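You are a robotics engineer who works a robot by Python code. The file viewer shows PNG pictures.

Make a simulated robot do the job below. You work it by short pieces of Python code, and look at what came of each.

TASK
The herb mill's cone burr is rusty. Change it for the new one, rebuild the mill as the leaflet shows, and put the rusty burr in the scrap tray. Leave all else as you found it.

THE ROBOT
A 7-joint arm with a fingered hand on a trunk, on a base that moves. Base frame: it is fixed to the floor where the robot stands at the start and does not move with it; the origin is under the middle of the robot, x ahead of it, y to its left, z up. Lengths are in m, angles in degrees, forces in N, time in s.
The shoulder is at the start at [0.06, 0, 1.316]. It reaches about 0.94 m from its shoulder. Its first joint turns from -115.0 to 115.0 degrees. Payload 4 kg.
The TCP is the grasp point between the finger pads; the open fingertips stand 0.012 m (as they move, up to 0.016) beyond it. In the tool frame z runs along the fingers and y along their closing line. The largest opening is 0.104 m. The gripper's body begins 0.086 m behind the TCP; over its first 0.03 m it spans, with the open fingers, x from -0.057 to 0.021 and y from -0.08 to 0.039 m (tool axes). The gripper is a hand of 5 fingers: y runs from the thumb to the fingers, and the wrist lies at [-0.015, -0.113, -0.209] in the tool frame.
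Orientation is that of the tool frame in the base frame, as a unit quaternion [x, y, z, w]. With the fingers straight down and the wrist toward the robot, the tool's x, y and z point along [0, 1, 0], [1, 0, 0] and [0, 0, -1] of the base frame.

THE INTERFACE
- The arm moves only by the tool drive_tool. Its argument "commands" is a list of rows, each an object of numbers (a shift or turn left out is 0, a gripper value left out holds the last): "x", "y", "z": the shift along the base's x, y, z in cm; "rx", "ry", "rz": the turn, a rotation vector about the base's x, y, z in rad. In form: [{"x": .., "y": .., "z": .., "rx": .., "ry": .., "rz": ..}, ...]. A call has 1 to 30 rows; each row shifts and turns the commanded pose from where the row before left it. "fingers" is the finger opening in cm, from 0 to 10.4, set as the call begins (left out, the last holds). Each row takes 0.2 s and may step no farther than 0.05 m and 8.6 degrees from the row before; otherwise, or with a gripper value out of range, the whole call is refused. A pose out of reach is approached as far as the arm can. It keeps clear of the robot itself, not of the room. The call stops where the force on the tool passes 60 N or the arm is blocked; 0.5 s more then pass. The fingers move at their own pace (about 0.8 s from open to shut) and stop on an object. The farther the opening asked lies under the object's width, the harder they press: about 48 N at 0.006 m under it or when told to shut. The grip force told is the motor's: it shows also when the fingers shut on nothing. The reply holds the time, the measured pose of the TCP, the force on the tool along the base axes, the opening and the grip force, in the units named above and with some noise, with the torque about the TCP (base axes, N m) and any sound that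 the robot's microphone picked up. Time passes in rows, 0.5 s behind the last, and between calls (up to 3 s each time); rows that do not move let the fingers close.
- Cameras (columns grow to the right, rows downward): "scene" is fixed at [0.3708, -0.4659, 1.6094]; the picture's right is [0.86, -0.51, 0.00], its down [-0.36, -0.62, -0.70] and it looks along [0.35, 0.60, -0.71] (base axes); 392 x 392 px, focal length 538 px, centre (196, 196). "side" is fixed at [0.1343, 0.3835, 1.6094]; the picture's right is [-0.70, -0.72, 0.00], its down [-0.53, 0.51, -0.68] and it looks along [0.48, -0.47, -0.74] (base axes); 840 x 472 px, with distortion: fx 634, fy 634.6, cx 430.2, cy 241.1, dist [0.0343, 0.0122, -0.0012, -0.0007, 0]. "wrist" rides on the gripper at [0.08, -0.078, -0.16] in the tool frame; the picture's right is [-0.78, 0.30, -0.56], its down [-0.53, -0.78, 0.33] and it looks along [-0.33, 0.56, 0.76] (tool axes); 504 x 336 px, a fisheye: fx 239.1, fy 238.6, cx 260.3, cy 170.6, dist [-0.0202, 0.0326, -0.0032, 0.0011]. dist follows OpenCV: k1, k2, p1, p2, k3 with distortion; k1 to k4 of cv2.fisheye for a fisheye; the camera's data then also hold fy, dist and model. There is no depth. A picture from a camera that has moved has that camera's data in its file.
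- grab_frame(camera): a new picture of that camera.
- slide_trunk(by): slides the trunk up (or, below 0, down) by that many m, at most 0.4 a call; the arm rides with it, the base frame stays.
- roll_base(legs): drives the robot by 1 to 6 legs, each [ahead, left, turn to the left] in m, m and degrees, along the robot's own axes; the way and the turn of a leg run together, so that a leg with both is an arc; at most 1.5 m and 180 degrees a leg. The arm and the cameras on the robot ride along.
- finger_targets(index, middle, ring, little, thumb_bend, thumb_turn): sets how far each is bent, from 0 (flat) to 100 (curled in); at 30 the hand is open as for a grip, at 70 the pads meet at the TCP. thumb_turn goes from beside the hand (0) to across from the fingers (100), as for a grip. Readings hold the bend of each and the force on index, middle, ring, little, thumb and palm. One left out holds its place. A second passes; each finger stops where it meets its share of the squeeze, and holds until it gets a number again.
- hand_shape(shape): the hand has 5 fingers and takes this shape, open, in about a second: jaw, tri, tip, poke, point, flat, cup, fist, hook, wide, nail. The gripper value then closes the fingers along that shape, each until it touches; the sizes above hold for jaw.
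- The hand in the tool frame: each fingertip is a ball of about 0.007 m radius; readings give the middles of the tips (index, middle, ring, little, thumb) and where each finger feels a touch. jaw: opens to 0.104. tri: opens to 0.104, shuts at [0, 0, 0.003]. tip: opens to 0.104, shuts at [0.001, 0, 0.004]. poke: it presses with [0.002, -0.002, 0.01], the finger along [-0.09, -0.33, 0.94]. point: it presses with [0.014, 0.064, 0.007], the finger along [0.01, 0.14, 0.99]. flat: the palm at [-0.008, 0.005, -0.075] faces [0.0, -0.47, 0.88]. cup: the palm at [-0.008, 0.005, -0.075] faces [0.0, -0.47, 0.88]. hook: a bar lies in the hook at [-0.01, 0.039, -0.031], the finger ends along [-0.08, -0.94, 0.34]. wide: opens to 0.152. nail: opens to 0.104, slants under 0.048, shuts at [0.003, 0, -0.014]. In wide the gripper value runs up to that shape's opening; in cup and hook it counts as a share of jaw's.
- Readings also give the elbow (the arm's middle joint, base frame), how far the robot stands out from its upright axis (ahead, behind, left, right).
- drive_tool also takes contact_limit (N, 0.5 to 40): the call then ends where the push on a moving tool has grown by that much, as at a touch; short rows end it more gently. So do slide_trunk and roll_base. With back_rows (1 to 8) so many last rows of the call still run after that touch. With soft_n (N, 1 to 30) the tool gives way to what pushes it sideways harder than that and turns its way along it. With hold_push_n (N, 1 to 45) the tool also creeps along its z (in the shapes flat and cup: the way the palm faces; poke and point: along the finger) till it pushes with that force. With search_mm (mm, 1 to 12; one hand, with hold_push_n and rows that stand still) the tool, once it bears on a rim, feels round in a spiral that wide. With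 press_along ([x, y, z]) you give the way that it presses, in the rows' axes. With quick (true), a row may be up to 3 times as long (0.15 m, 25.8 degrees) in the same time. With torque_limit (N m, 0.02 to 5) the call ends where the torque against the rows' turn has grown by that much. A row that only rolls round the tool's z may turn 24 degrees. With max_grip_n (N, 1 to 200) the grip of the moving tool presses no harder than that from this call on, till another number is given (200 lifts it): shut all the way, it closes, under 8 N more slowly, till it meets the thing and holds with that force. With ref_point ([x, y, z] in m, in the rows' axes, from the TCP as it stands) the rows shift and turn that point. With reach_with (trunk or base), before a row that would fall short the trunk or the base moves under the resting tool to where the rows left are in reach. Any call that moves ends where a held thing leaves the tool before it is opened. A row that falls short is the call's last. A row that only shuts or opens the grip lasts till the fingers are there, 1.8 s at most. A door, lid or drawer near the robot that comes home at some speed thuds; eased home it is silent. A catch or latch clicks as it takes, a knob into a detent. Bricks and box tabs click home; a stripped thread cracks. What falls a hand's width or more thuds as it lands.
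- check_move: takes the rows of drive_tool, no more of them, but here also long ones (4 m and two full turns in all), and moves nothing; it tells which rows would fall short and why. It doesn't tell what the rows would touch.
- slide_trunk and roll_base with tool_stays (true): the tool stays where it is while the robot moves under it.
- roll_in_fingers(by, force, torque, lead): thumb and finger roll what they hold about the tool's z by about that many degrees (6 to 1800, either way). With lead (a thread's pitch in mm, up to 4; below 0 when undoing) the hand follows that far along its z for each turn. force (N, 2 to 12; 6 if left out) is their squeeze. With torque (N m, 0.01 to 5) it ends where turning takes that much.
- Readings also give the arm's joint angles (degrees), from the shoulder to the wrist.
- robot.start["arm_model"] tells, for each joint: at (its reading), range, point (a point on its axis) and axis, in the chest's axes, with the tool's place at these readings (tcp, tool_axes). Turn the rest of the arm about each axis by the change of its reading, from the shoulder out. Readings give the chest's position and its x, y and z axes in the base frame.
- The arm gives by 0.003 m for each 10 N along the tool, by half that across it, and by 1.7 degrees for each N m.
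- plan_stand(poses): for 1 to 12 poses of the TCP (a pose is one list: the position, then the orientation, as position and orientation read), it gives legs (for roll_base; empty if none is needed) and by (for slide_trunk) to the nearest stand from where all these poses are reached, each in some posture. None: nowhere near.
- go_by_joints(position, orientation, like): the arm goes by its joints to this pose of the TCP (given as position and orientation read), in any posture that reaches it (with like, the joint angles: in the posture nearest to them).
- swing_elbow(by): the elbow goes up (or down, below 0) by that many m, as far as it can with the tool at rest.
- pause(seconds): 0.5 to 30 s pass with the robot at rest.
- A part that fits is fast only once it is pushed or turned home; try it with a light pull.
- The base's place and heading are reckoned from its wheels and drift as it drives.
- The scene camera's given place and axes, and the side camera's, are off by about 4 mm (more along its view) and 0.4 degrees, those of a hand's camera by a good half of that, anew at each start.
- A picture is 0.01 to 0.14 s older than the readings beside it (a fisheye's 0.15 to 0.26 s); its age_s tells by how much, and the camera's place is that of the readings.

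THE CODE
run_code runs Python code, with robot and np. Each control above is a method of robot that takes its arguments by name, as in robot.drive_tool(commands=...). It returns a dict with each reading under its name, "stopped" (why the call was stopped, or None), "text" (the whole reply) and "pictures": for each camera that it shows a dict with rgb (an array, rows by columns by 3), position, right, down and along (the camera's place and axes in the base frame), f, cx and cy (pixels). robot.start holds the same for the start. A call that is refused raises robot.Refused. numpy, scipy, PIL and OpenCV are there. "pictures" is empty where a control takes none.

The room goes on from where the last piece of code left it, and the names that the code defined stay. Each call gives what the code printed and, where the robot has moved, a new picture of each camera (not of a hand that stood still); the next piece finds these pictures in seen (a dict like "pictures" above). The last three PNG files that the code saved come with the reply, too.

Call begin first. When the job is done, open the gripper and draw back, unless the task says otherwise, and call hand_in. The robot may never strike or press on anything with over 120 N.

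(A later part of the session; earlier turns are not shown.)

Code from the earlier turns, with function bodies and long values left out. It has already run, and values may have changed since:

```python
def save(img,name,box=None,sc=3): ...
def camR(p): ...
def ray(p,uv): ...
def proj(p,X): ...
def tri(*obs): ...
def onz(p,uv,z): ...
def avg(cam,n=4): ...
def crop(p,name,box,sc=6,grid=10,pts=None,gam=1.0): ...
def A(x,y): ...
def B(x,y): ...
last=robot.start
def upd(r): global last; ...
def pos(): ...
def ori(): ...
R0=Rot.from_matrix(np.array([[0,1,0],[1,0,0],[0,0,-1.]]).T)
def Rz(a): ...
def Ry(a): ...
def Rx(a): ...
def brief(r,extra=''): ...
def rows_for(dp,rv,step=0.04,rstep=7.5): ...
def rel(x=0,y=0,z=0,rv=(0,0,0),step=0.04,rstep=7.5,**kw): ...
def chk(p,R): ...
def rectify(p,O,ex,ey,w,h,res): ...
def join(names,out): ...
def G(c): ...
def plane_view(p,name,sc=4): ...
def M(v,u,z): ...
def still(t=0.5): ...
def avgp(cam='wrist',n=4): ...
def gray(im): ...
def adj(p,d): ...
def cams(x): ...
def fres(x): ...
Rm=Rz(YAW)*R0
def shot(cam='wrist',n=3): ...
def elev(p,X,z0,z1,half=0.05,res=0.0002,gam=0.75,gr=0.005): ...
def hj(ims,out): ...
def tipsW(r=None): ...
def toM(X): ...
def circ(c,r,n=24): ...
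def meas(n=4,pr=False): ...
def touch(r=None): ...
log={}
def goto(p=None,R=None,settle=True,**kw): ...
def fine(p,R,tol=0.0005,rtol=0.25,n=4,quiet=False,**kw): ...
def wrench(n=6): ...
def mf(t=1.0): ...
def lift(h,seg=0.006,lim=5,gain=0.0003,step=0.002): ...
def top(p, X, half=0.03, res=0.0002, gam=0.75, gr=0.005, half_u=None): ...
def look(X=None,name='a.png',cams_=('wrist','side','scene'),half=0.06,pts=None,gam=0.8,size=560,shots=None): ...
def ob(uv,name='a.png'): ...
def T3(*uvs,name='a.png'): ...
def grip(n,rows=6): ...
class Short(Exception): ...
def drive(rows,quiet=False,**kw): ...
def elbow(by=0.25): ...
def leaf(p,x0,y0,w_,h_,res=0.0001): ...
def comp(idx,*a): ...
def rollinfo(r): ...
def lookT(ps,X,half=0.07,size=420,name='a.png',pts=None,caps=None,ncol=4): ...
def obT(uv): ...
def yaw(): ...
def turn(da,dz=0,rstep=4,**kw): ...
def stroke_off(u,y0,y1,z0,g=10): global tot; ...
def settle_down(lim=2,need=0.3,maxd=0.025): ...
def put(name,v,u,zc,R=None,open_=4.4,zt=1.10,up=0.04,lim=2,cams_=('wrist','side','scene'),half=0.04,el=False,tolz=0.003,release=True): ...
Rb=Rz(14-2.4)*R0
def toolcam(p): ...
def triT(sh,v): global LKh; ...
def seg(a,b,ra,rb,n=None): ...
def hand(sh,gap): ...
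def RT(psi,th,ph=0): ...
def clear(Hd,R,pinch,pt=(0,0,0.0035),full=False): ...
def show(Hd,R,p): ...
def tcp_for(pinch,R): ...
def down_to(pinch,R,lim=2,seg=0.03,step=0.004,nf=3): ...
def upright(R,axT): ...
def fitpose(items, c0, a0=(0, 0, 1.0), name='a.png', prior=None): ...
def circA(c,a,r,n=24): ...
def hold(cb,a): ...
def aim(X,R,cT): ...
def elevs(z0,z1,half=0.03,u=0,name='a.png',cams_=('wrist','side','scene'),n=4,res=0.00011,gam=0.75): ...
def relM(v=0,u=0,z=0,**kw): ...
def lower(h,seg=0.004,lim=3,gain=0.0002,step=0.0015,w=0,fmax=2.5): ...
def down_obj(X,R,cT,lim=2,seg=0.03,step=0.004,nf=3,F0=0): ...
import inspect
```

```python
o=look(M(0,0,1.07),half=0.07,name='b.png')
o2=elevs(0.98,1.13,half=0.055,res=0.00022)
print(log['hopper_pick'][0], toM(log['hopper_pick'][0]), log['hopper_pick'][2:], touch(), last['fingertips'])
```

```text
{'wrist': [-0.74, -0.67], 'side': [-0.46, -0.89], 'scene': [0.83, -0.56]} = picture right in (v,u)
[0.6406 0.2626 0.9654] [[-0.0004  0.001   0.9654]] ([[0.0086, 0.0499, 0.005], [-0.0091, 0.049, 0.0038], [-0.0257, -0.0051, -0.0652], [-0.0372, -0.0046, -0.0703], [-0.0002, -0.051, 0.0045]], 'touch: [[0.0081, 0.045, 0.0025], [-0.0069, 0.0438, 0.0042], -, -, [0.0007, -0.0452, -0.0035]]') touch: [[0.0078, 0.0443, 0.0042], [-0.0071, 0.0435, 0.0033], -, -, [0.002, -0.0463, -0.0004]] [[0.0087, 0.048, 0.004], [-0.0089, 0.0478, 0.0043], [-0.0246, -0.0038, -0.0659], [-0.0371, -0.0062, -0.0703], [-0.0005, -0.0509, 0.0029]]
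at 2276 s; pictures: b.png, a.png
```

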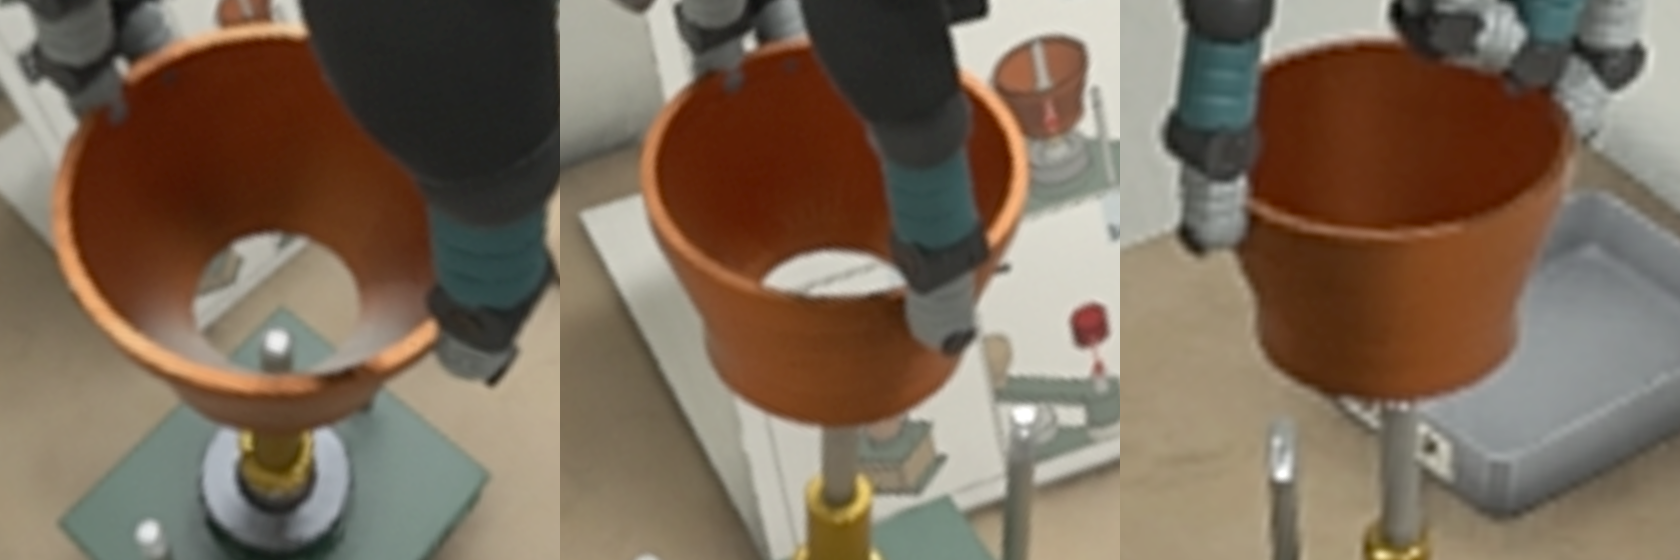

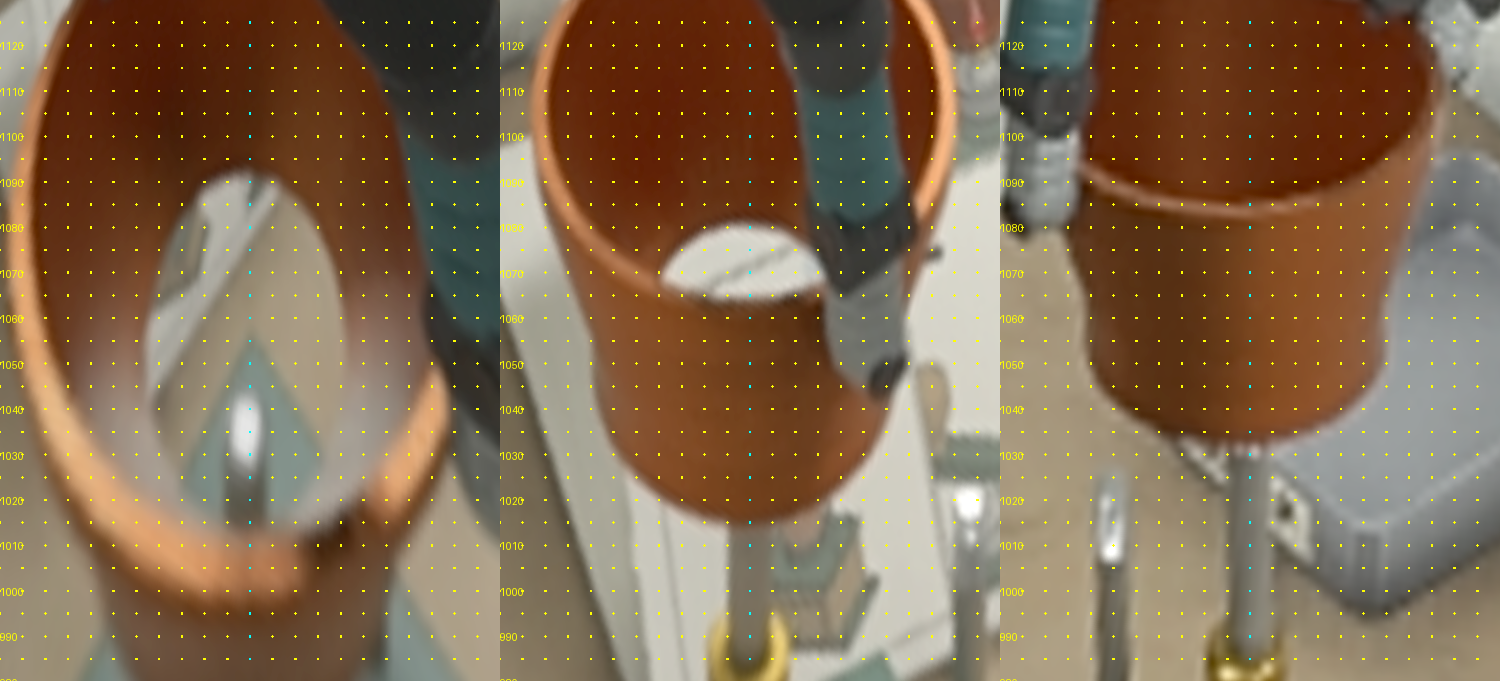

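```python
items=[(0,0.0465,[(55,220),(275,26),(270,396),(118,338),(641,175),(1031,180),(810,305),(700,272),(1380,37),(1380,240),(1575,130),(1500,218)]),
(-0.057,0.0325,[(705,345),(835,427),(745,402),(930,400),(1258,330),(1518,335),(1390,402),(1300,383),(1480,383)])]
c,a=fitpose(items,M(0,0,1.11),name='b.png')
cT,aT=hold(c-0.057*a,a); print(toM(c-0.057*a),cT,aT)
look(M(0,0,1.07),half=0.07,name='b.png',shots=o,pts=list(circA(c,a,0.0465,40))+list(circA(c-0.057*a,a,0.0325,30)));
```

```text
ref M [-0.0022  0.0025  1.1125] axis(v,u) [0.1747 0.2635] res [ 0.1  0.7 -0.7 -0.7 -0.1  0.4 -0.2  0.4  0.  -0.4 -0.5 -0.8  1.   0.3
  0.8  0.8  0.1  0.6 -0.1 -0.   0.7  0.   0. ]
[[-0.0024  0.0022  1.0555]] [ 0.0017 -0.0006  0.0539] [-0.0013  0.0052 -1.    ]
at 2276 s; pictures: b.png
```

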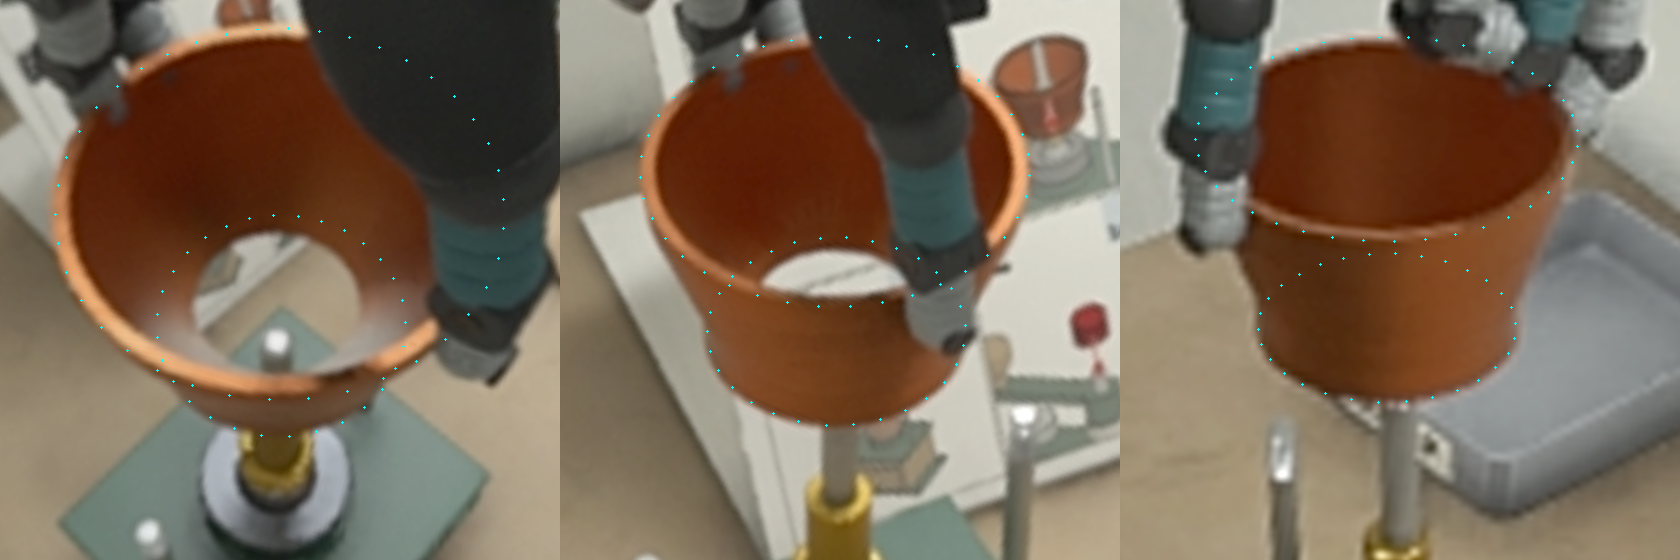

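```python
Rh=upright(ori(),aT); print(np.degrees((Rh*Rm.inv()).as_rotvec()))
fine(aim(M(0.0003,0.0002,1.055),Rh,cT),Rh)
ok=down_obj(M(0.0003,0.0002,0.924),Rh,cT,lim=2,seg=0.03,step=0.004,F0=-1.3); print(ok,toM(pos()),mf(),touch())
o=look(M(0,0,0.94),half=0.07,name='b.png')
o2=elevs(0.87,0.99,half=0.05,res=0.0002)
```

```text
[-0.0038 -0.3056 -0.193 ]
fine M [ 0.0003 -0.0013  1.1097] err [-0.3 -0.   0.8] ang 0.16 it3 F[0.4, -0.2, -1.4]
fine M [ 0.0009 -0.002   0.9791] err [ 0.4 -0.5  1.2] ang 0.26 it2 F[0.9, -0.4, -1.9]
True [[ 0.0009 -0.002   0.9791]] [-0.01 -0.04 -1.2 ] touch: [[0.008, 0.0429, 0.0038], [-0.0068, 0.0431, 0.0037], -, -, [0.0019, -0.046, -0.0004]]
{'wrist': [-0.72, -0.69], 'side': [-0.46, -0.89], 'scene': [0.83, -0.56]} = picture right in (v,u)
at 2312 s; pictures: scene, wrist, side, b.png, a.png
```

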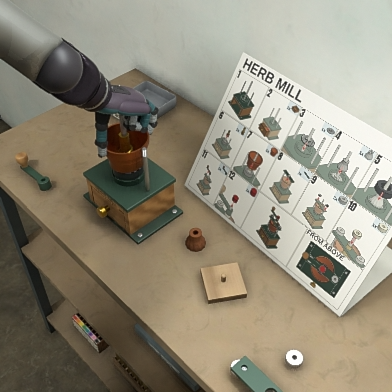

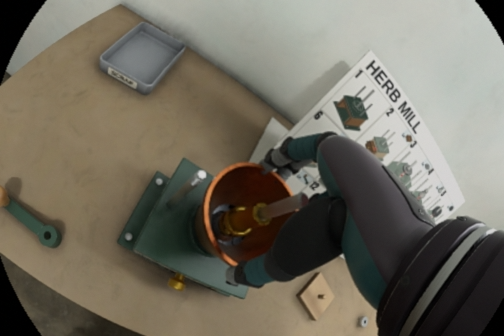

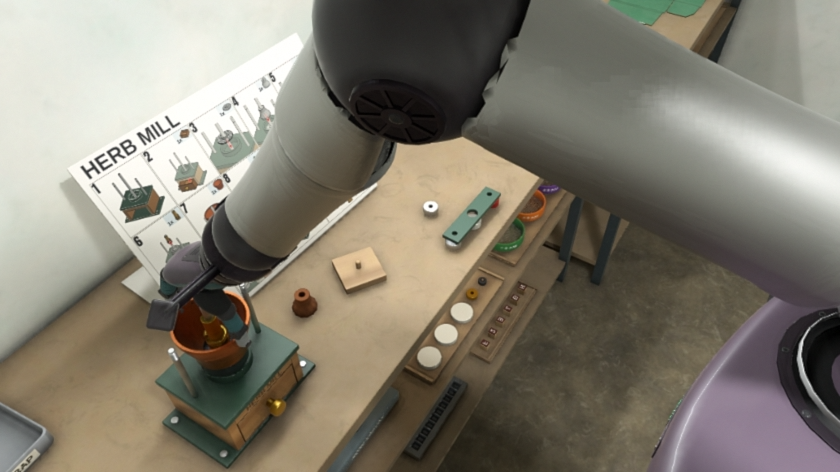

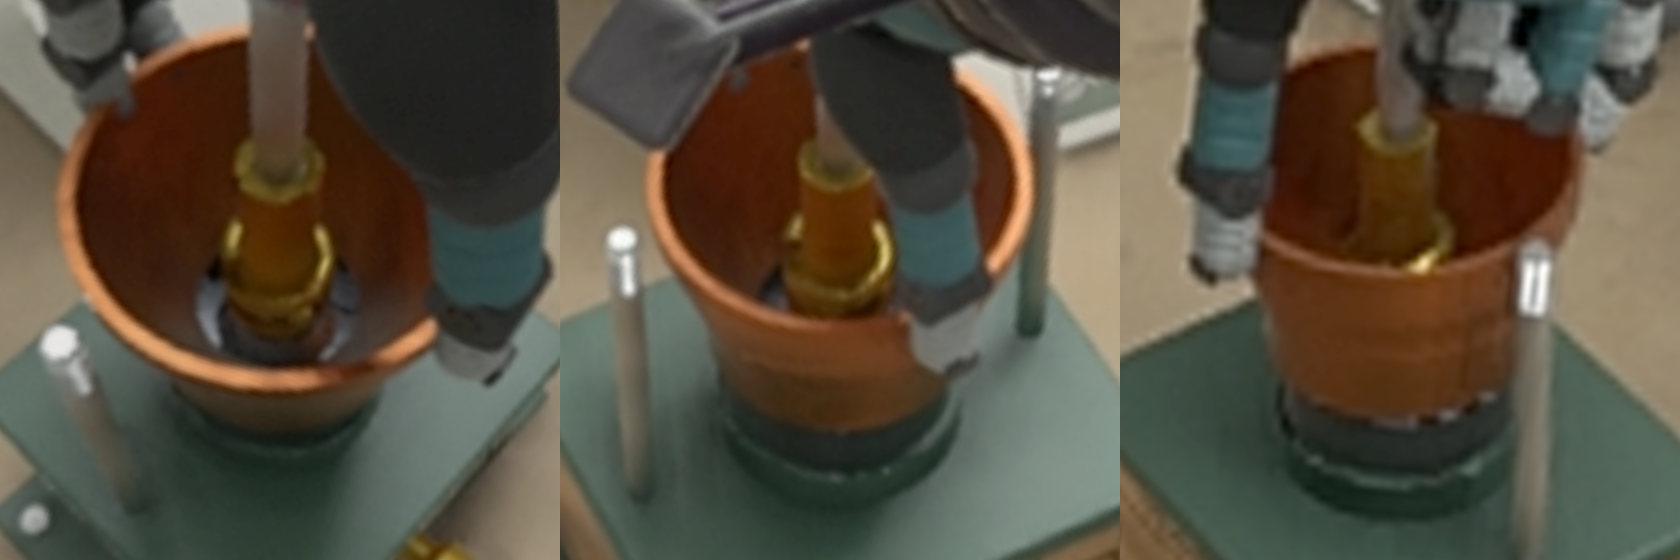

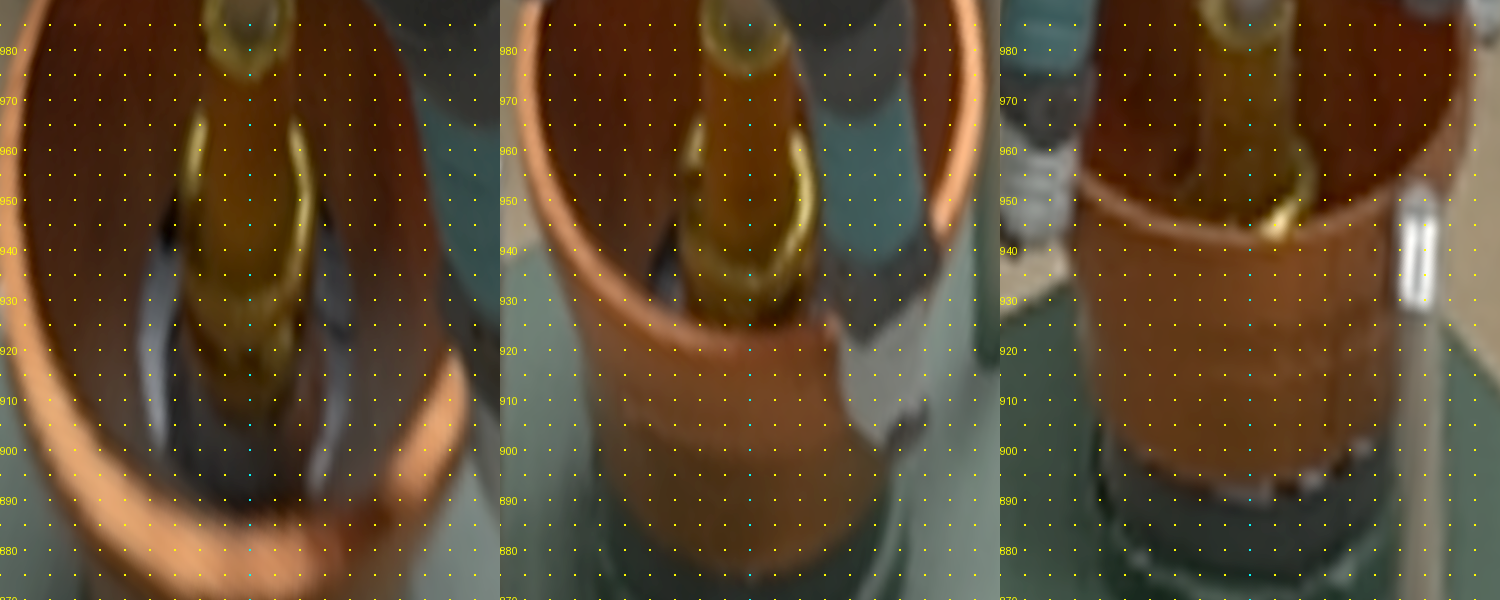

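```python
relM(u=0.0005,quiet=True)
ok=lower(0.016,seg=0.003,lim=2.5,w=1.3); print(ok,toM(pos()),touch())
o=look(M(0,0,0.94),half=0.07,name='b.png')
```

```text
[-0.0002  0.0002  0.9762] Fvuz [-0.07  0.1  -1.47] [-0.02, 0.0, 0.03] [5.5, 4.2, 0.1, 0.1, 9.3, 0.0] 0.0859 []
[0.0015 0.0012 0.9712] Fvuz [ 0.2  -0.37 -1.11] [0.01, 0.04, 0.0] [5.5, 4.2, 0.0, 0.1, 9.3, 0.0] 0.0859 []
[0.0004 0.0002 0.97  ] Fvuz [ 0.16 -0.2  -1.33] [0.0, -0.01, 0.0] [5.4, 4.3, 0.0, 0.0, 9.3, 0.1] 0.0842 []
[0.0001 0.0004 0.9669] Fvuz [ 0.29 -0.43 -0.72] [-0.03, -0.01, -0.02] [5.5, 4.5, 0.1, 0.0, 9.3, 0.0] 0.0841 []
t2322.2 p[0.6417, 0.2605, 0.9666] ypr[13.6 -0.3  0.1] F[-0.3, 0.5, -0.7] T[-0.06, -0.01, 0.01] gap 0.084 g9.4 ff[5.7, 4.5, 0.0, 0.0, 9.4, 0.0] STOP:stopped in row 2: the force on the tool changed by as much as was asked; the commanded pose now lies on the row's line, as far along as the tool got 
[ 0.0003 -0.0012  0.9668] Fvuz [ 0.02 -0.13 -1.16] [0.01, 0.02, -0.03] [5.7, 4.3, 0.0, 0.0, 9.5, 0.0] 0.084 []
t2324.2 p[0.6418, 0.2604, 0.9668] ypr[13.6 -0.3  0.1] F[0.5, -1.1, -0.4] T[-0.03, -0.01, -0.02] gap 0.0849 g9.4 ff[5.7, 4.5, 0.0, 0.1, 9.4, 0.0] STOP:stopped in row 2: the force on the tool changed by as much as was asked; the commanded pose now lies on the row's line, as far along as the tool got 
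[ 0.0002 -0.0013  0.9668] Fvuz [-0.   -0.43 -1.  ] [-0.03, 0.0, 0.01] [5.7, 4.3, 0.1, 0.1, 9.3, 0.1] 0.0837 []
t2326.4 p[0.6416, 0.2609, 0.9669] ypr[13.6 -0.3  0.1] F[0.7, 0.1, -1.5] T[0.04, -0.04, 0.02] gap 0.0852 g10.1 ff[5.4, 4.6, 0.1, 0.0, 9.1, 0.1] STOP:stopped in row 2: the force on the tool changed by as much as was asked; the commanded pose now lies on the row's line, as far along as the tool got 
[ 0.0002 -0.0009  0.967 ] Fvuz [ 0.31  0.01 -1.44] [-0.03, 0.04, -0.02] [5.6, 4.3, 0.1, 0.0, 9.3, 0.0] 0.0833 []
t2328.5 p[0.6415, 0.26, 0.9667] ypr[13.6 -0.3  0.1] F[0.6, -0.2, 0.2] T[0.01, -0.03, -0.01] gap 0.0848 g10.5 ff[5.7, 4.7, 0.1, 0.1, 8.7, 0.1] STOP:stopped in row 2: the force on the tool changed by as much as was asked; the commanded pose now lies on the row's line, as far along as the tool got 
[-0.0001 -0.0015  0.9669] Fvuz [ 0.6  -0.52 -0.95] [-0.01, -0.02, 0.02] [5.3, 4.3, 0.1, 0.0, 8.7, 0.0] 0.0848 []
t2330.9 p[0.6414, 0.2605, 0.9669] ypr[13.6 -0.3  0.1] F[0.1, -0.2, -1.1] T[0.0, -0.03, 0.03] gap 0.0849 g10.6 ff[5.5, 4.6, 0.0, 0.0, 8.8, 0.0] STOP:stopped in row 3: the force on the tool changed by as much as was asked; the commanded pose now lies on the row's line, as far along as the tool got 
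[ 0.0003 -0.0015  0.9666] Fvuz [ 0.07 -0.46 -0.82] [0.04, 0.01, -0.03] [5.1, 4.1, 0.1, 0.1, 9.0, 0.0] 0.0849 []
t2333.1 p[0.6417, 0.2604, 0.9668] ypr[13.6 -0.3  0.1] F[-0.3, -1.0, -0.6] T[0.04, -0.04, 0.03] gap 0.0849 g9.8 ff[5.4, 4.4, 0.1, 0.0, 8.9, 0.0] STOP:stopped in row 2: the force on the tool changed by as much as was asked; the commanded pose now lies on the row's line, as far along as the tool got 
[-0.0002 -0.0015  0.9669] Fvuz [-0.07 -0.48 -1.18] [0.04, -0.03, 0.0] [5.5, 4.4, 0.0, 0.1, 8.9, 0.0] 0.0849 []
t2335.2 p[0.6417, 0.26, 0.9667] ypr[13.6 -0.3  0.1] F[0.7, -0.6, -0.3] T[0.0, -0.02, -0.01] gap 0.0849 g9.6 ff[5.5, 4.2, 0.1, 0.1, 8.9, 0.0] STOP:stopped in row 2: the force on the tool changed by as much as was asked; the commanded pose now lies on the row's line, as far along as the tool got 
[-0.0008 -0.001   0.9656] Fvuz [ 0.22  0.02 -0.79] [0.02, 0.02, 0.02] [5.2, 4.1, 0.0, 0.0, 9.1, 0.0] 0.0849 []
t2337.3 p[0.6404, 0.2608, 0.9657] ypr[13.6 -0.3  0.1] F[0.7, -0.4, -1.1] T[0.01, 0.0, 0.0] gap 0.0849 g10.1 ff[5.3, 4.2, 0.0, 0.0, 9.0, 0.1] STOP:stopped in row 2: the force on the tool changed by as much as was asked; the commanded pose now lies on the row's line, as far along as the tool got 
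[-0.0009  0.      0.9655] Fvuz [-0.11 -0.43 -0.91] [0.0, -0.04, 0.0] [5.3, 4.3, 0.0, 0.0, 8.9, 0.0] 0.0849 []
t2339.4 p[0.6403, 0.2612, 0.9654] ypr[13.6 -0.3  0.1] F[1.8, 0.3, -1.2] T[0.0, -0.04, -0.05] gap 0.0849 g10.1 ff[5.7, 4.5, 0.0, 0.0, 9.0, 0.1] STOP:stopped in row 2: the force on the tool changed by as much as was asked; the commanded pose now lies on the row's line, as far along as the tool got 
[-0.001   0.0002  0.9657] Fvuz [ 0.81 -0.72 -1.03] [-0.01, -0.01, 0.01] [5.5, 4.5, 0.0, 0.0, 9.1, 0.0] 0.0848 []
t2341.6 p[0.6404, 0.2604, 0.9657] ypr[13.6 -0.3  0.1] F[0.9, -0.8, -0.8] T[0.02, 0.0, -0.02] gap 0.0848 g9.6 ff[5.5, 4.3, 0.1, 0.0, 9.1, 0.1] STOP:stopped in row 3: the force on the tool changed by as much as was asked; the commanded pose now lies on the row's line, as far along as the tool got 
[-0.0015 -0.0012  0.9658] Fvuz [ 0.42 -0.09 -0.97] [0.0, -0.05, -0.01] [5.7, 5.0, 0.0, 0.1, 9.0, 0.1] 0.085 []
t2343.7 p[0.6401, 0.2603, 0.9656] ypr[13.8 -0.3  0.2] F[1.9, -0.3, -0.8] T[0.01, -0.01, -0.03] gap 0.0846 g9.6 ff[5.8, 5.0, 0.1, 0.1, 8.9, 0.1] STOP:stopped in row 2: the force on the tool changed by as much as was asked; the commanded pose now lies on the row's line, as far along as the tool got 
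[-0.0014 -0.0009  0.9658] Fvuz [ 0.77 -0.27 -0.99] [-0.02, -0.04, 0.0] [6.1, 4.5, 0.1, 0.1, 9.2, 0.0] 0.0829 []
t2346.1 p[0.6412, 0.2611, 0.9653] ypr[13.8 -0.3  0.2] F[-0.7, -1.1, -0.2] T[0.0, 0.0, 0.04] gap 0.083 g9.6 ff[5.6, 4.4, 0.1, 0.1, 9.2, 0.0] STOP:stopped in row 3: the force on the tool changed by as much as was asked; the commanded pose now lies on the row's line, as far along as the tool got 
[-0.0002 -0.0004  0.9653] Fvuz [ 0.16 -0.36 -0.29] [0.02, -0.01, -0.02] [5.5, 4.4, 0.0, 0.1, 9.3, 0.1] 0.0827 []
False [[-0.0002 -0.0004  0.9653]] touch: [[0.0085, 0.0435, 0.0035], [-0.006, 0.043, 0.005], -, -, [0.002, -0.0472, 0.0001]]
at 2347 s; pictures: scene, wrist, side, b.png
```

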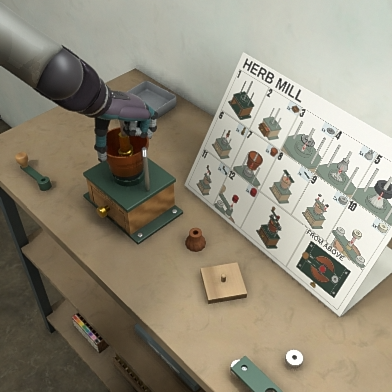

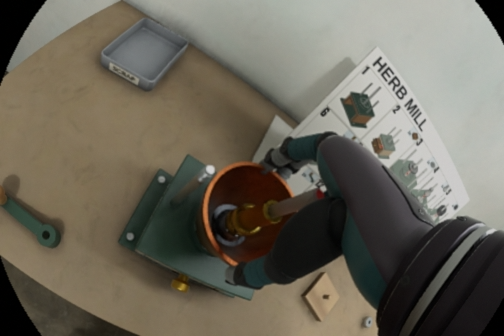

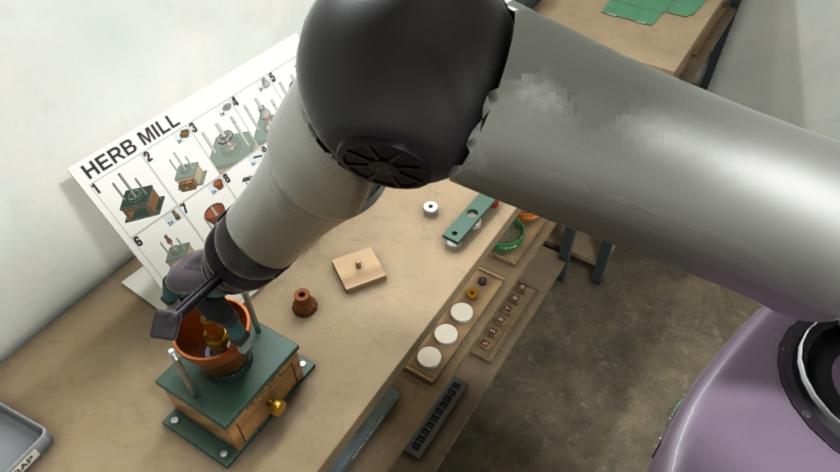

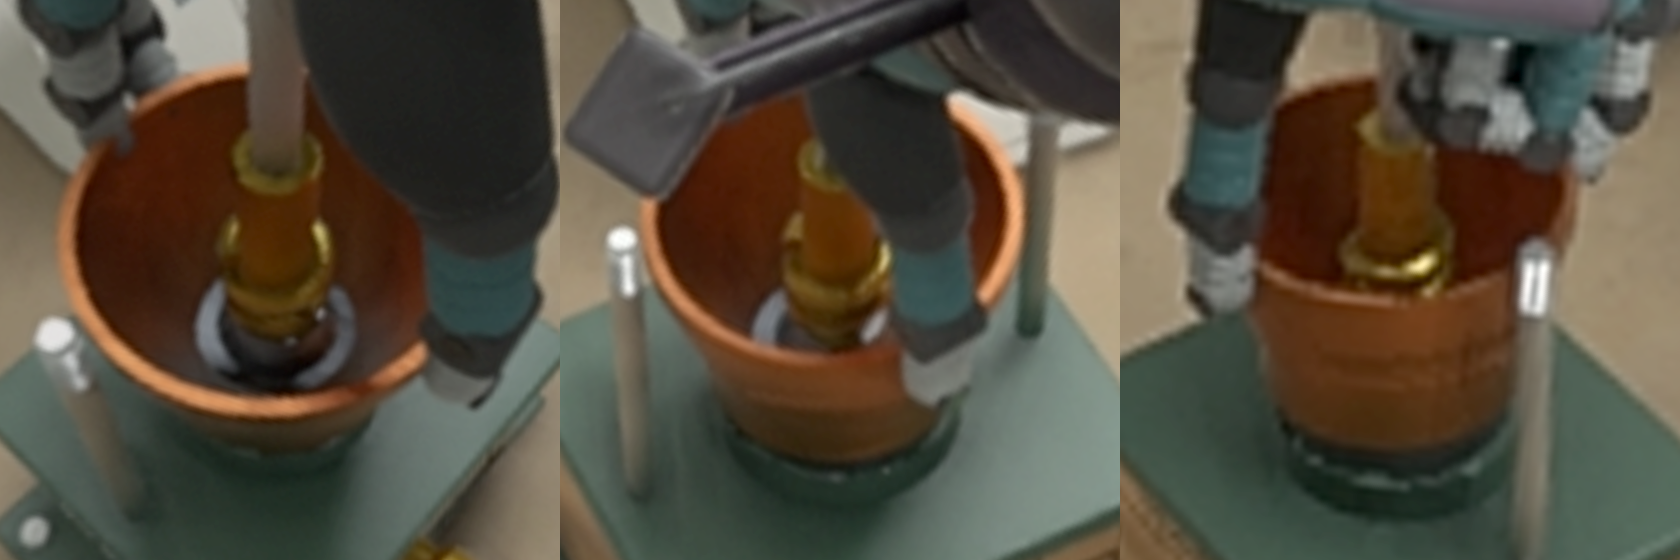

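```python
for k in range(4):
    rel(z=-0.0006,step=0.001,quiet=True); F=mf(1.5); print(toM(pos())[0],F)
    if F[2]>0.8: break
log['hopper_on']=(pos(),ori())
drive([{}]*5,fingers=10.4,quiet=True); print(touch(),mf())
rel(z=0.03,step=0.004,quiet=True,contact_limit=4); print(last['stopped'],touch())
if not last['stopped']:
    rel(z=0.09,step=0.01,quiet=True); still(1.5)
o=look(M(0,0,0.94),half=0.07,name='b.png',pts=list(circ(M(0,0,0.969),0.0465,40))+list(circ(M(0,0,0.912),0.0325,30)))
```

```text
[-0.0003 -0.0003  0.9654] [ 0.22 -0.58  0.33]
[-0.0005 -0.0004  0.9648] [ 1.02 -1.4   2.24]
None [-0.19  0.08 -0.17]
None None
at 2360 s; pictures: scene, wrist, side, b.png
```

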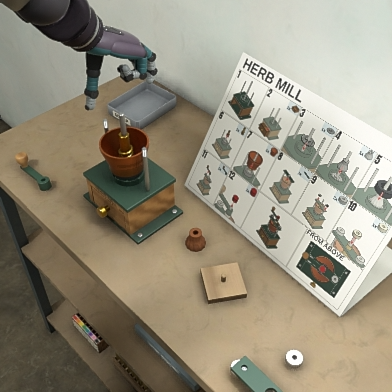

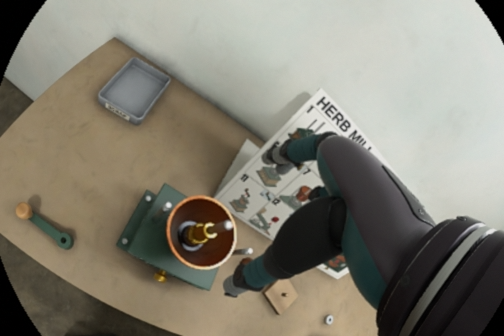

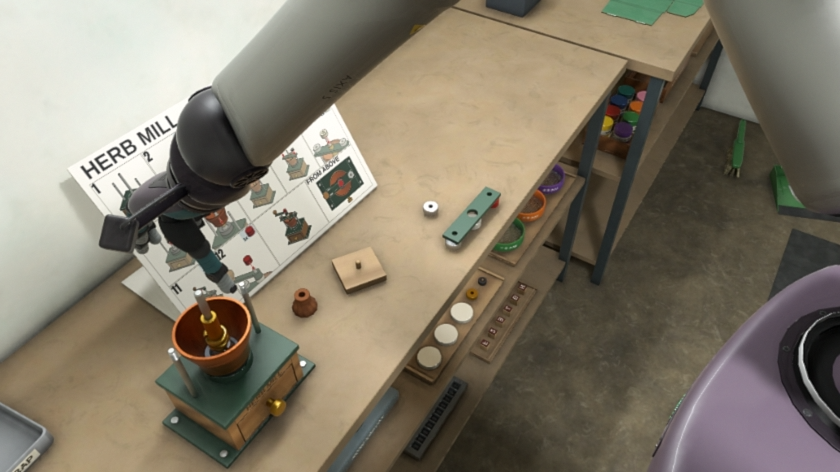

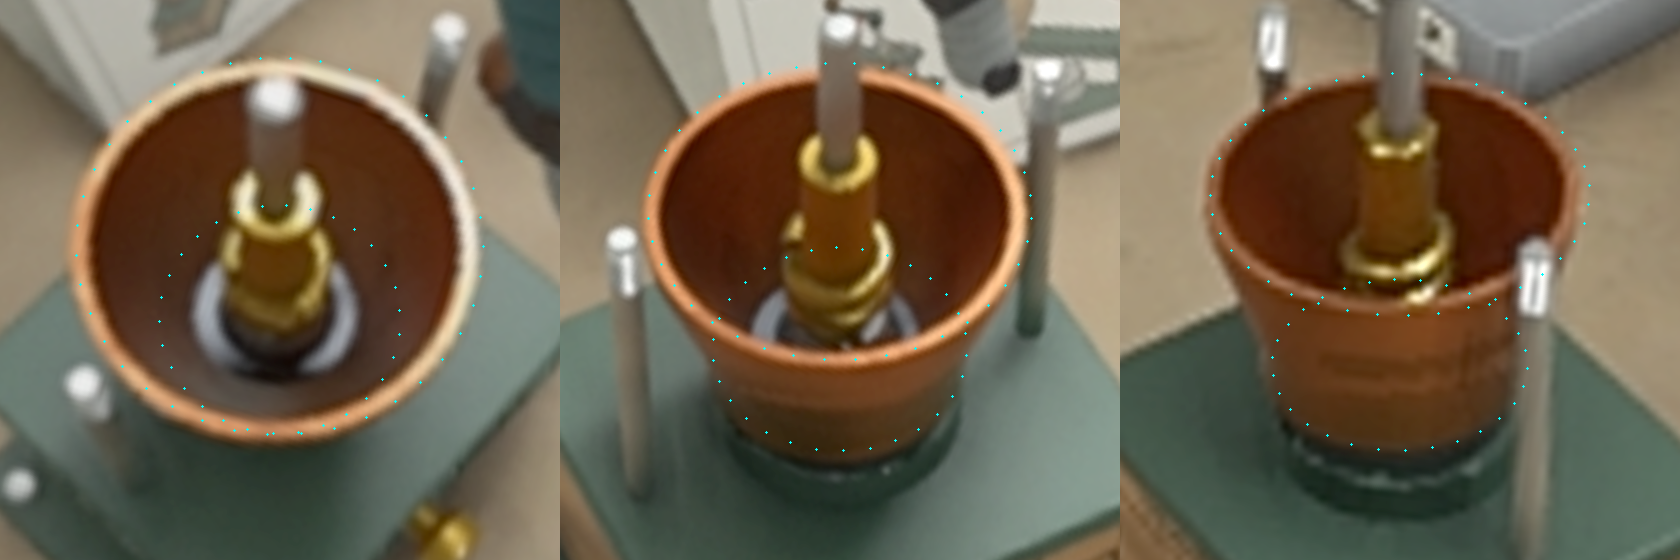

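```python
def start_shots(o):
    out={}
    for c in ('side','scene'):
        p=dict(o[c]); p['rgb']=robot.start['pictures'][c]['rgb']; out[c]=p
    return out
ss=start_shots(o)
look(M(0,0,0.94),half=0.07,name='a.png',cams_=('side','scene'),shots=ss,pts=list(circ(M(0,0,0.969),0.0465,40))+list(circ(M(0,0,0.912),0.0325,30)));
print(toM(log['bridge_pick'][0]),log['bridge_pick'][2:],toM(log['bridge_put'][0]),log['bridge_put'][2:], [type(x) for x in log['bridge_hold']] if isinstance(log['bridge_hold'],tuple) else type(log['bridge_hold']))
print(np.degrees((Rb*R0.inv()).as_rotvec()))
drive([{}]*3,fingers=5.0,quiet=True)
goto(M(0,0,1.10),Rm,quiet=True,settle=False)
goto(M(-0.111,-0.463,1.10),Rz(0)*R0,step=0.03,rstep=5,quiet=True)
elbow()
goto(M(-0.111,-0.463,0.89),Rb,step=0.02,quiet=True); still(1.5); print(last['joint angles'])
o=look(M(-0.111,-0.463,0.826),half=0.09,name='b.png')
```

```text
[[0.0003 0.0011 0.9782]] ([[0.0088, 0.0191, 0.0044], [-0.0087, 0.0202, 0.0044], [-0.0247, -0.0049, -0.0659], [-0.0368, -0.0064, -0.0707], [0.0, -0.0235, 0.0026]], 'touch: [[0.0087, 0.0144, 0.0042], [-0.0092, 0.0154, 0.0043], -, -, [-0.0003, -0.0165, 0.0018]]') [[-0.1094 -0.4629  0.8244]] ([[0.0093, 0.019, 0.0038], [-0.0089, 0.0183, 0.0039], [-0.0248, -0.0039, -0.0652], [-0.0368, -0.0064, -0.0707], [0.0, -0.0227, 0.0025]], 'touch: [[0.0086, 0.015, 0.0037], [-0.0084, 0.0142, 0.0037], -, -, [0.0008, -0.0166, 0.0026]]') [<class 'numpy.ndarray'>, <class 'scipy.spatial.transform._rotation.Rotation'>, <class 'list'>, <class 'str'>, <class 'dict'>]
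[ 0.   0.  11.6]
elbow [0.2213, -0.2499, 1.5012] [56.7, 57.8, 47.3, 86.4, 125.0, -19.6, -170.0] None
t2373.0 p[0.6433, -0.2145, 0.9494] ypr[ 8.3 -0.3  0.1] F[0.4, 0.4, 0.6] T[0.01, 0.0, 0.03] gap 0.0499 g0.1 ff[0.2, 0.0, 0.0, 0.0, 0.1, 0.0]  
   >> out of reach, approached as far as the arm can: row 8 (row 8: joint 7 at its end (1 is at the shoulder); short by 0.004 m and 0.0 degrees)
[63.8, 87.1, 61.8, 79.3, 92.5, -25.2, -170.8]
Traceback (most recent call last):
  File "code98", line 14, in <module>
    goto(M(-0.111,-0.463,0.89),Rb,step=0.02,quiet=True); still(1.5); print(last['joint angles'])
    ~~~~^^^^^^^^^^^^^^^^^^^^^^^^^^^^^^^^^^^^^^^^^^^^^^^
  File "code19", line 5, in goto
    return _goto(p,R,**kw)
  File "code4", line 29, in goto
    return drive(rows_for(dp,rv,step,rstep),**kw)
  File "code26", line 6, in drive
    if 'out of reach' in r['text']: brief(r); print(r['joint angles']); raise Short()
                                                                        ^^^^^^^^^^^^^
Short
at 2373 s; pictures: scene, wrist, side, a.png
```

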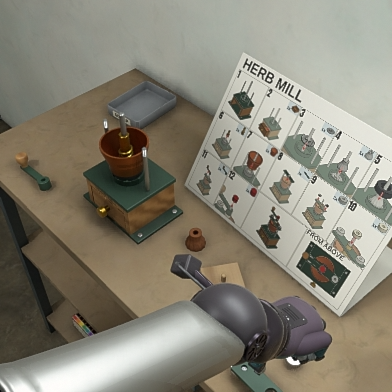

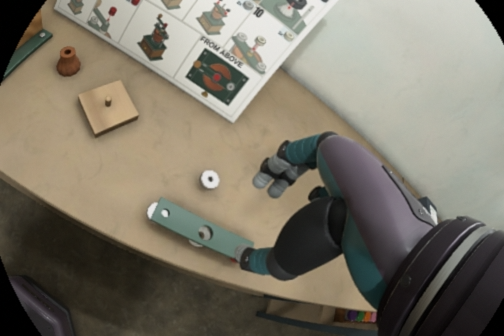

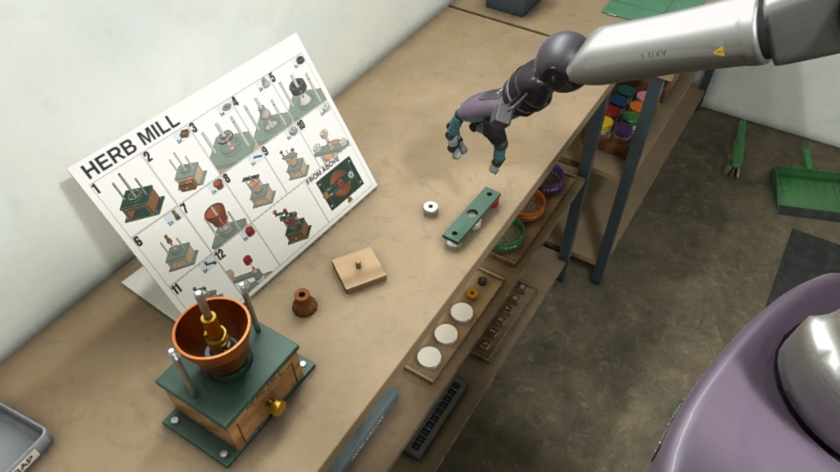

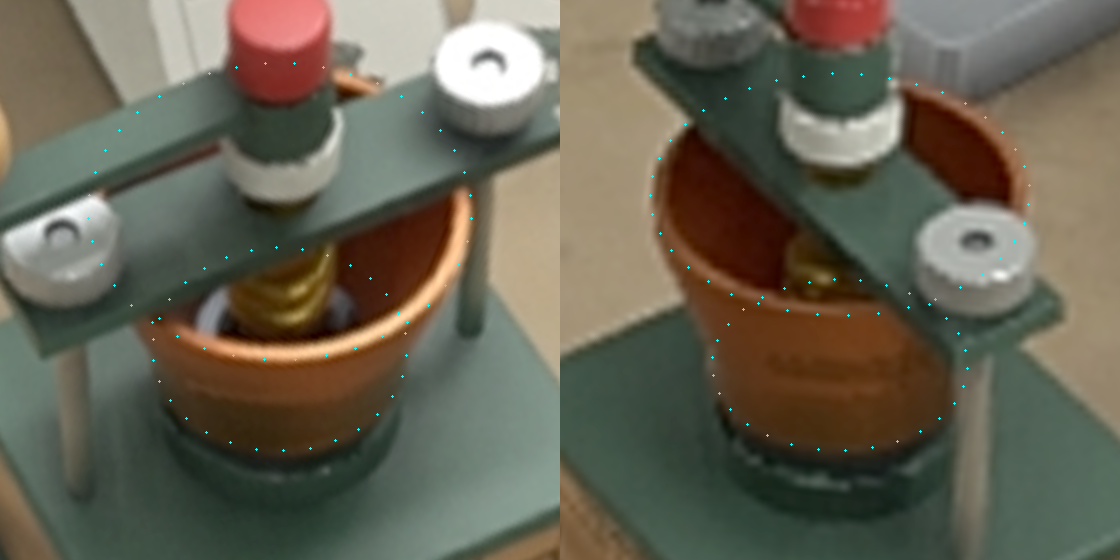

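```python
print(last['joint angles'],last['elbow'],last.get('chest'))
elbow()
chk(M(-0.111,-0.463,0.89),Rb)
chk(M(-0.111,-0.463,0.8235),Rb)
```

```text
[63.8, 87.1, 61.8, 79.3, 92.5, -25.2, -170.8] [0.2158, -0.3158, 1.321] None
elbow [0.2144, -0.314, 1.3232] [63.7, 87.1, 61.7, 79.3, 92.5, -25.1, -170.8] None
would fall short: row 1 (row 1: joint 7 at its end (1 is at the shoulder); short by 0.055 m and 4.0 degrees; another posture of the arm reaches the last pose; with reach_with the robot looks for a place from which the rows are in reach)
fingertips at the last pose, as now bent (base frame): [[0.677, -0.199, 0.887], [0.681, -0.217, 0.887], [0.646, -0.24, 0.946], [0.647, -0.252, 0.952], [0.615, -0.221, 0.888]]
would fall short: row 1 (row 1: joint 7 at its end (1 is at the shoulder); short by 0.118 m and 3.0 degrees; another posture of the arm reaches the last pose; with reach_with the robot looks for a place from which the rows are in reach)
fingertips at the last pose, as now bent (base frame): [[0.677, -0.199, 0.82], [0.681, -0.217, 0.82], [0.646, -0.24, 0.879], [0.647, -0.252, 0.885], [0.615, -0.221, 0.821]]
at 2373 s; pictures: scene, wrist, side
```

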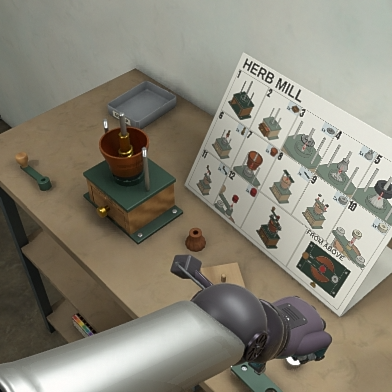

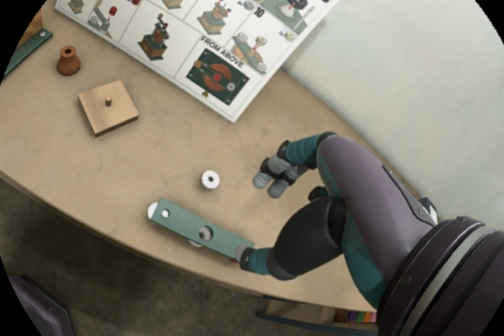

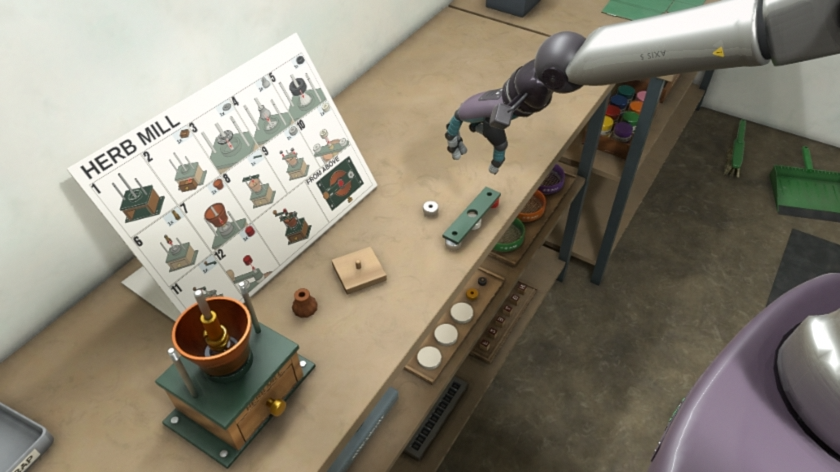

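```python
goto(M(-0.111,-0.463,0.95),Rz(-25)*R0,rstep=5,quiet=True,settle=False); print(last['joint angles'],last['elbow'])
elbow(); elbow()
chk(M(-0.111,-0.463,0.89),Rb)
chk(M(-0.111,-0.463,0.8235),Rb)
```

```text
[57.8, 84.5, 58.6, 84.4, 56.4, -40.7, -103.6] [0.2466, -0.293, 1.3421]
elbow [0.3381, -0.1534, 1.4611] [29.1, 64.4, 11.4, 84.3, 55.4, -10.2, -60.4] None
elbow [0.3353, -0.1531, 1.4593] [29.0, 64.4, 11.2, 84.3, 55.5, -10.2, -60.4] None
every row is in reach
fingertips at the last pose, as now bent (base frame): [[0.675, -0.199, 0.884], [0.679, -0.217, 0.884], [0.643, -0.24, 0.943], [0.645, -0.252, 0.949], [0.613, -0.221, 0.885]]
every row is in reach
fingertips at the last pose, as now bent (base frame): [[0.675, -0.199, 0.818], [0.679, -0.217, 0.818], [0.643, -0.24, 0.876], [0.645, -0.252, 0.882], [0.613, -0.221, 0.818]]
at 2378 s; pictures: scene, wrist, side
```

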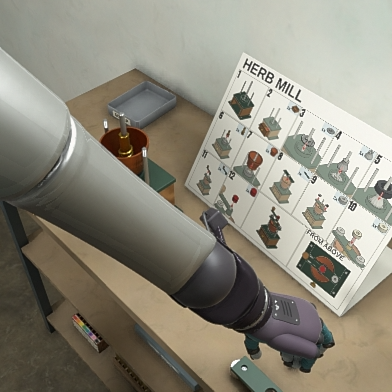

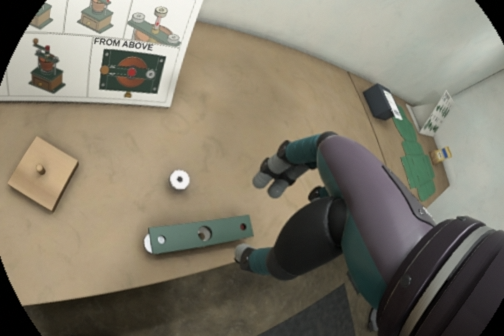

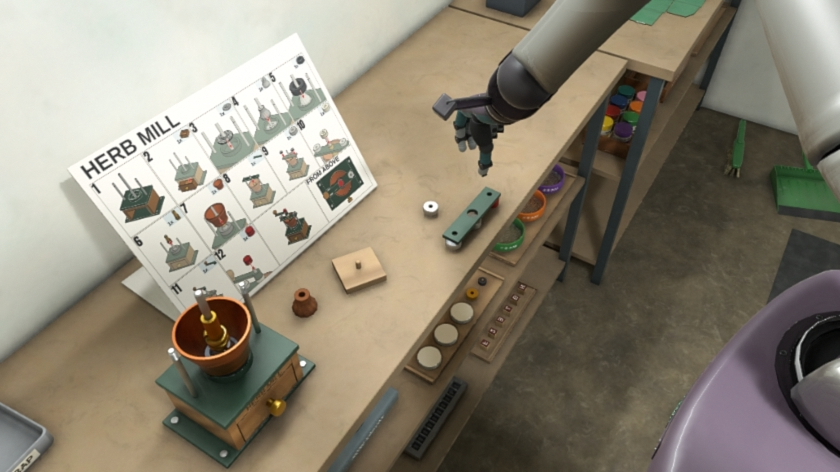

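```python
goto(M(-0.111,-0.463,0.87),Rz(-10)*R0,step=0.015,quiet=True); still(1.5); print(last['joint angles'])
o={c:shot(c,4) for c in ('wrist','side','scene')}
look(M(-0.111,-0.463,0.826),half=0.085,name='a.png',shots=o)
hj([top(o[c],M(-0.111,-0.463,0.826),half=0.035,half_u=0.085,res=0.0002) for c in ('wrist','side')],'b.png')
```

```text
[42.6, 81.8, 27.3, 75.4, 29.8, -10.8, -67.4]
at 2383 s; pictures: scene, wrist, side, a.png, b.png
```

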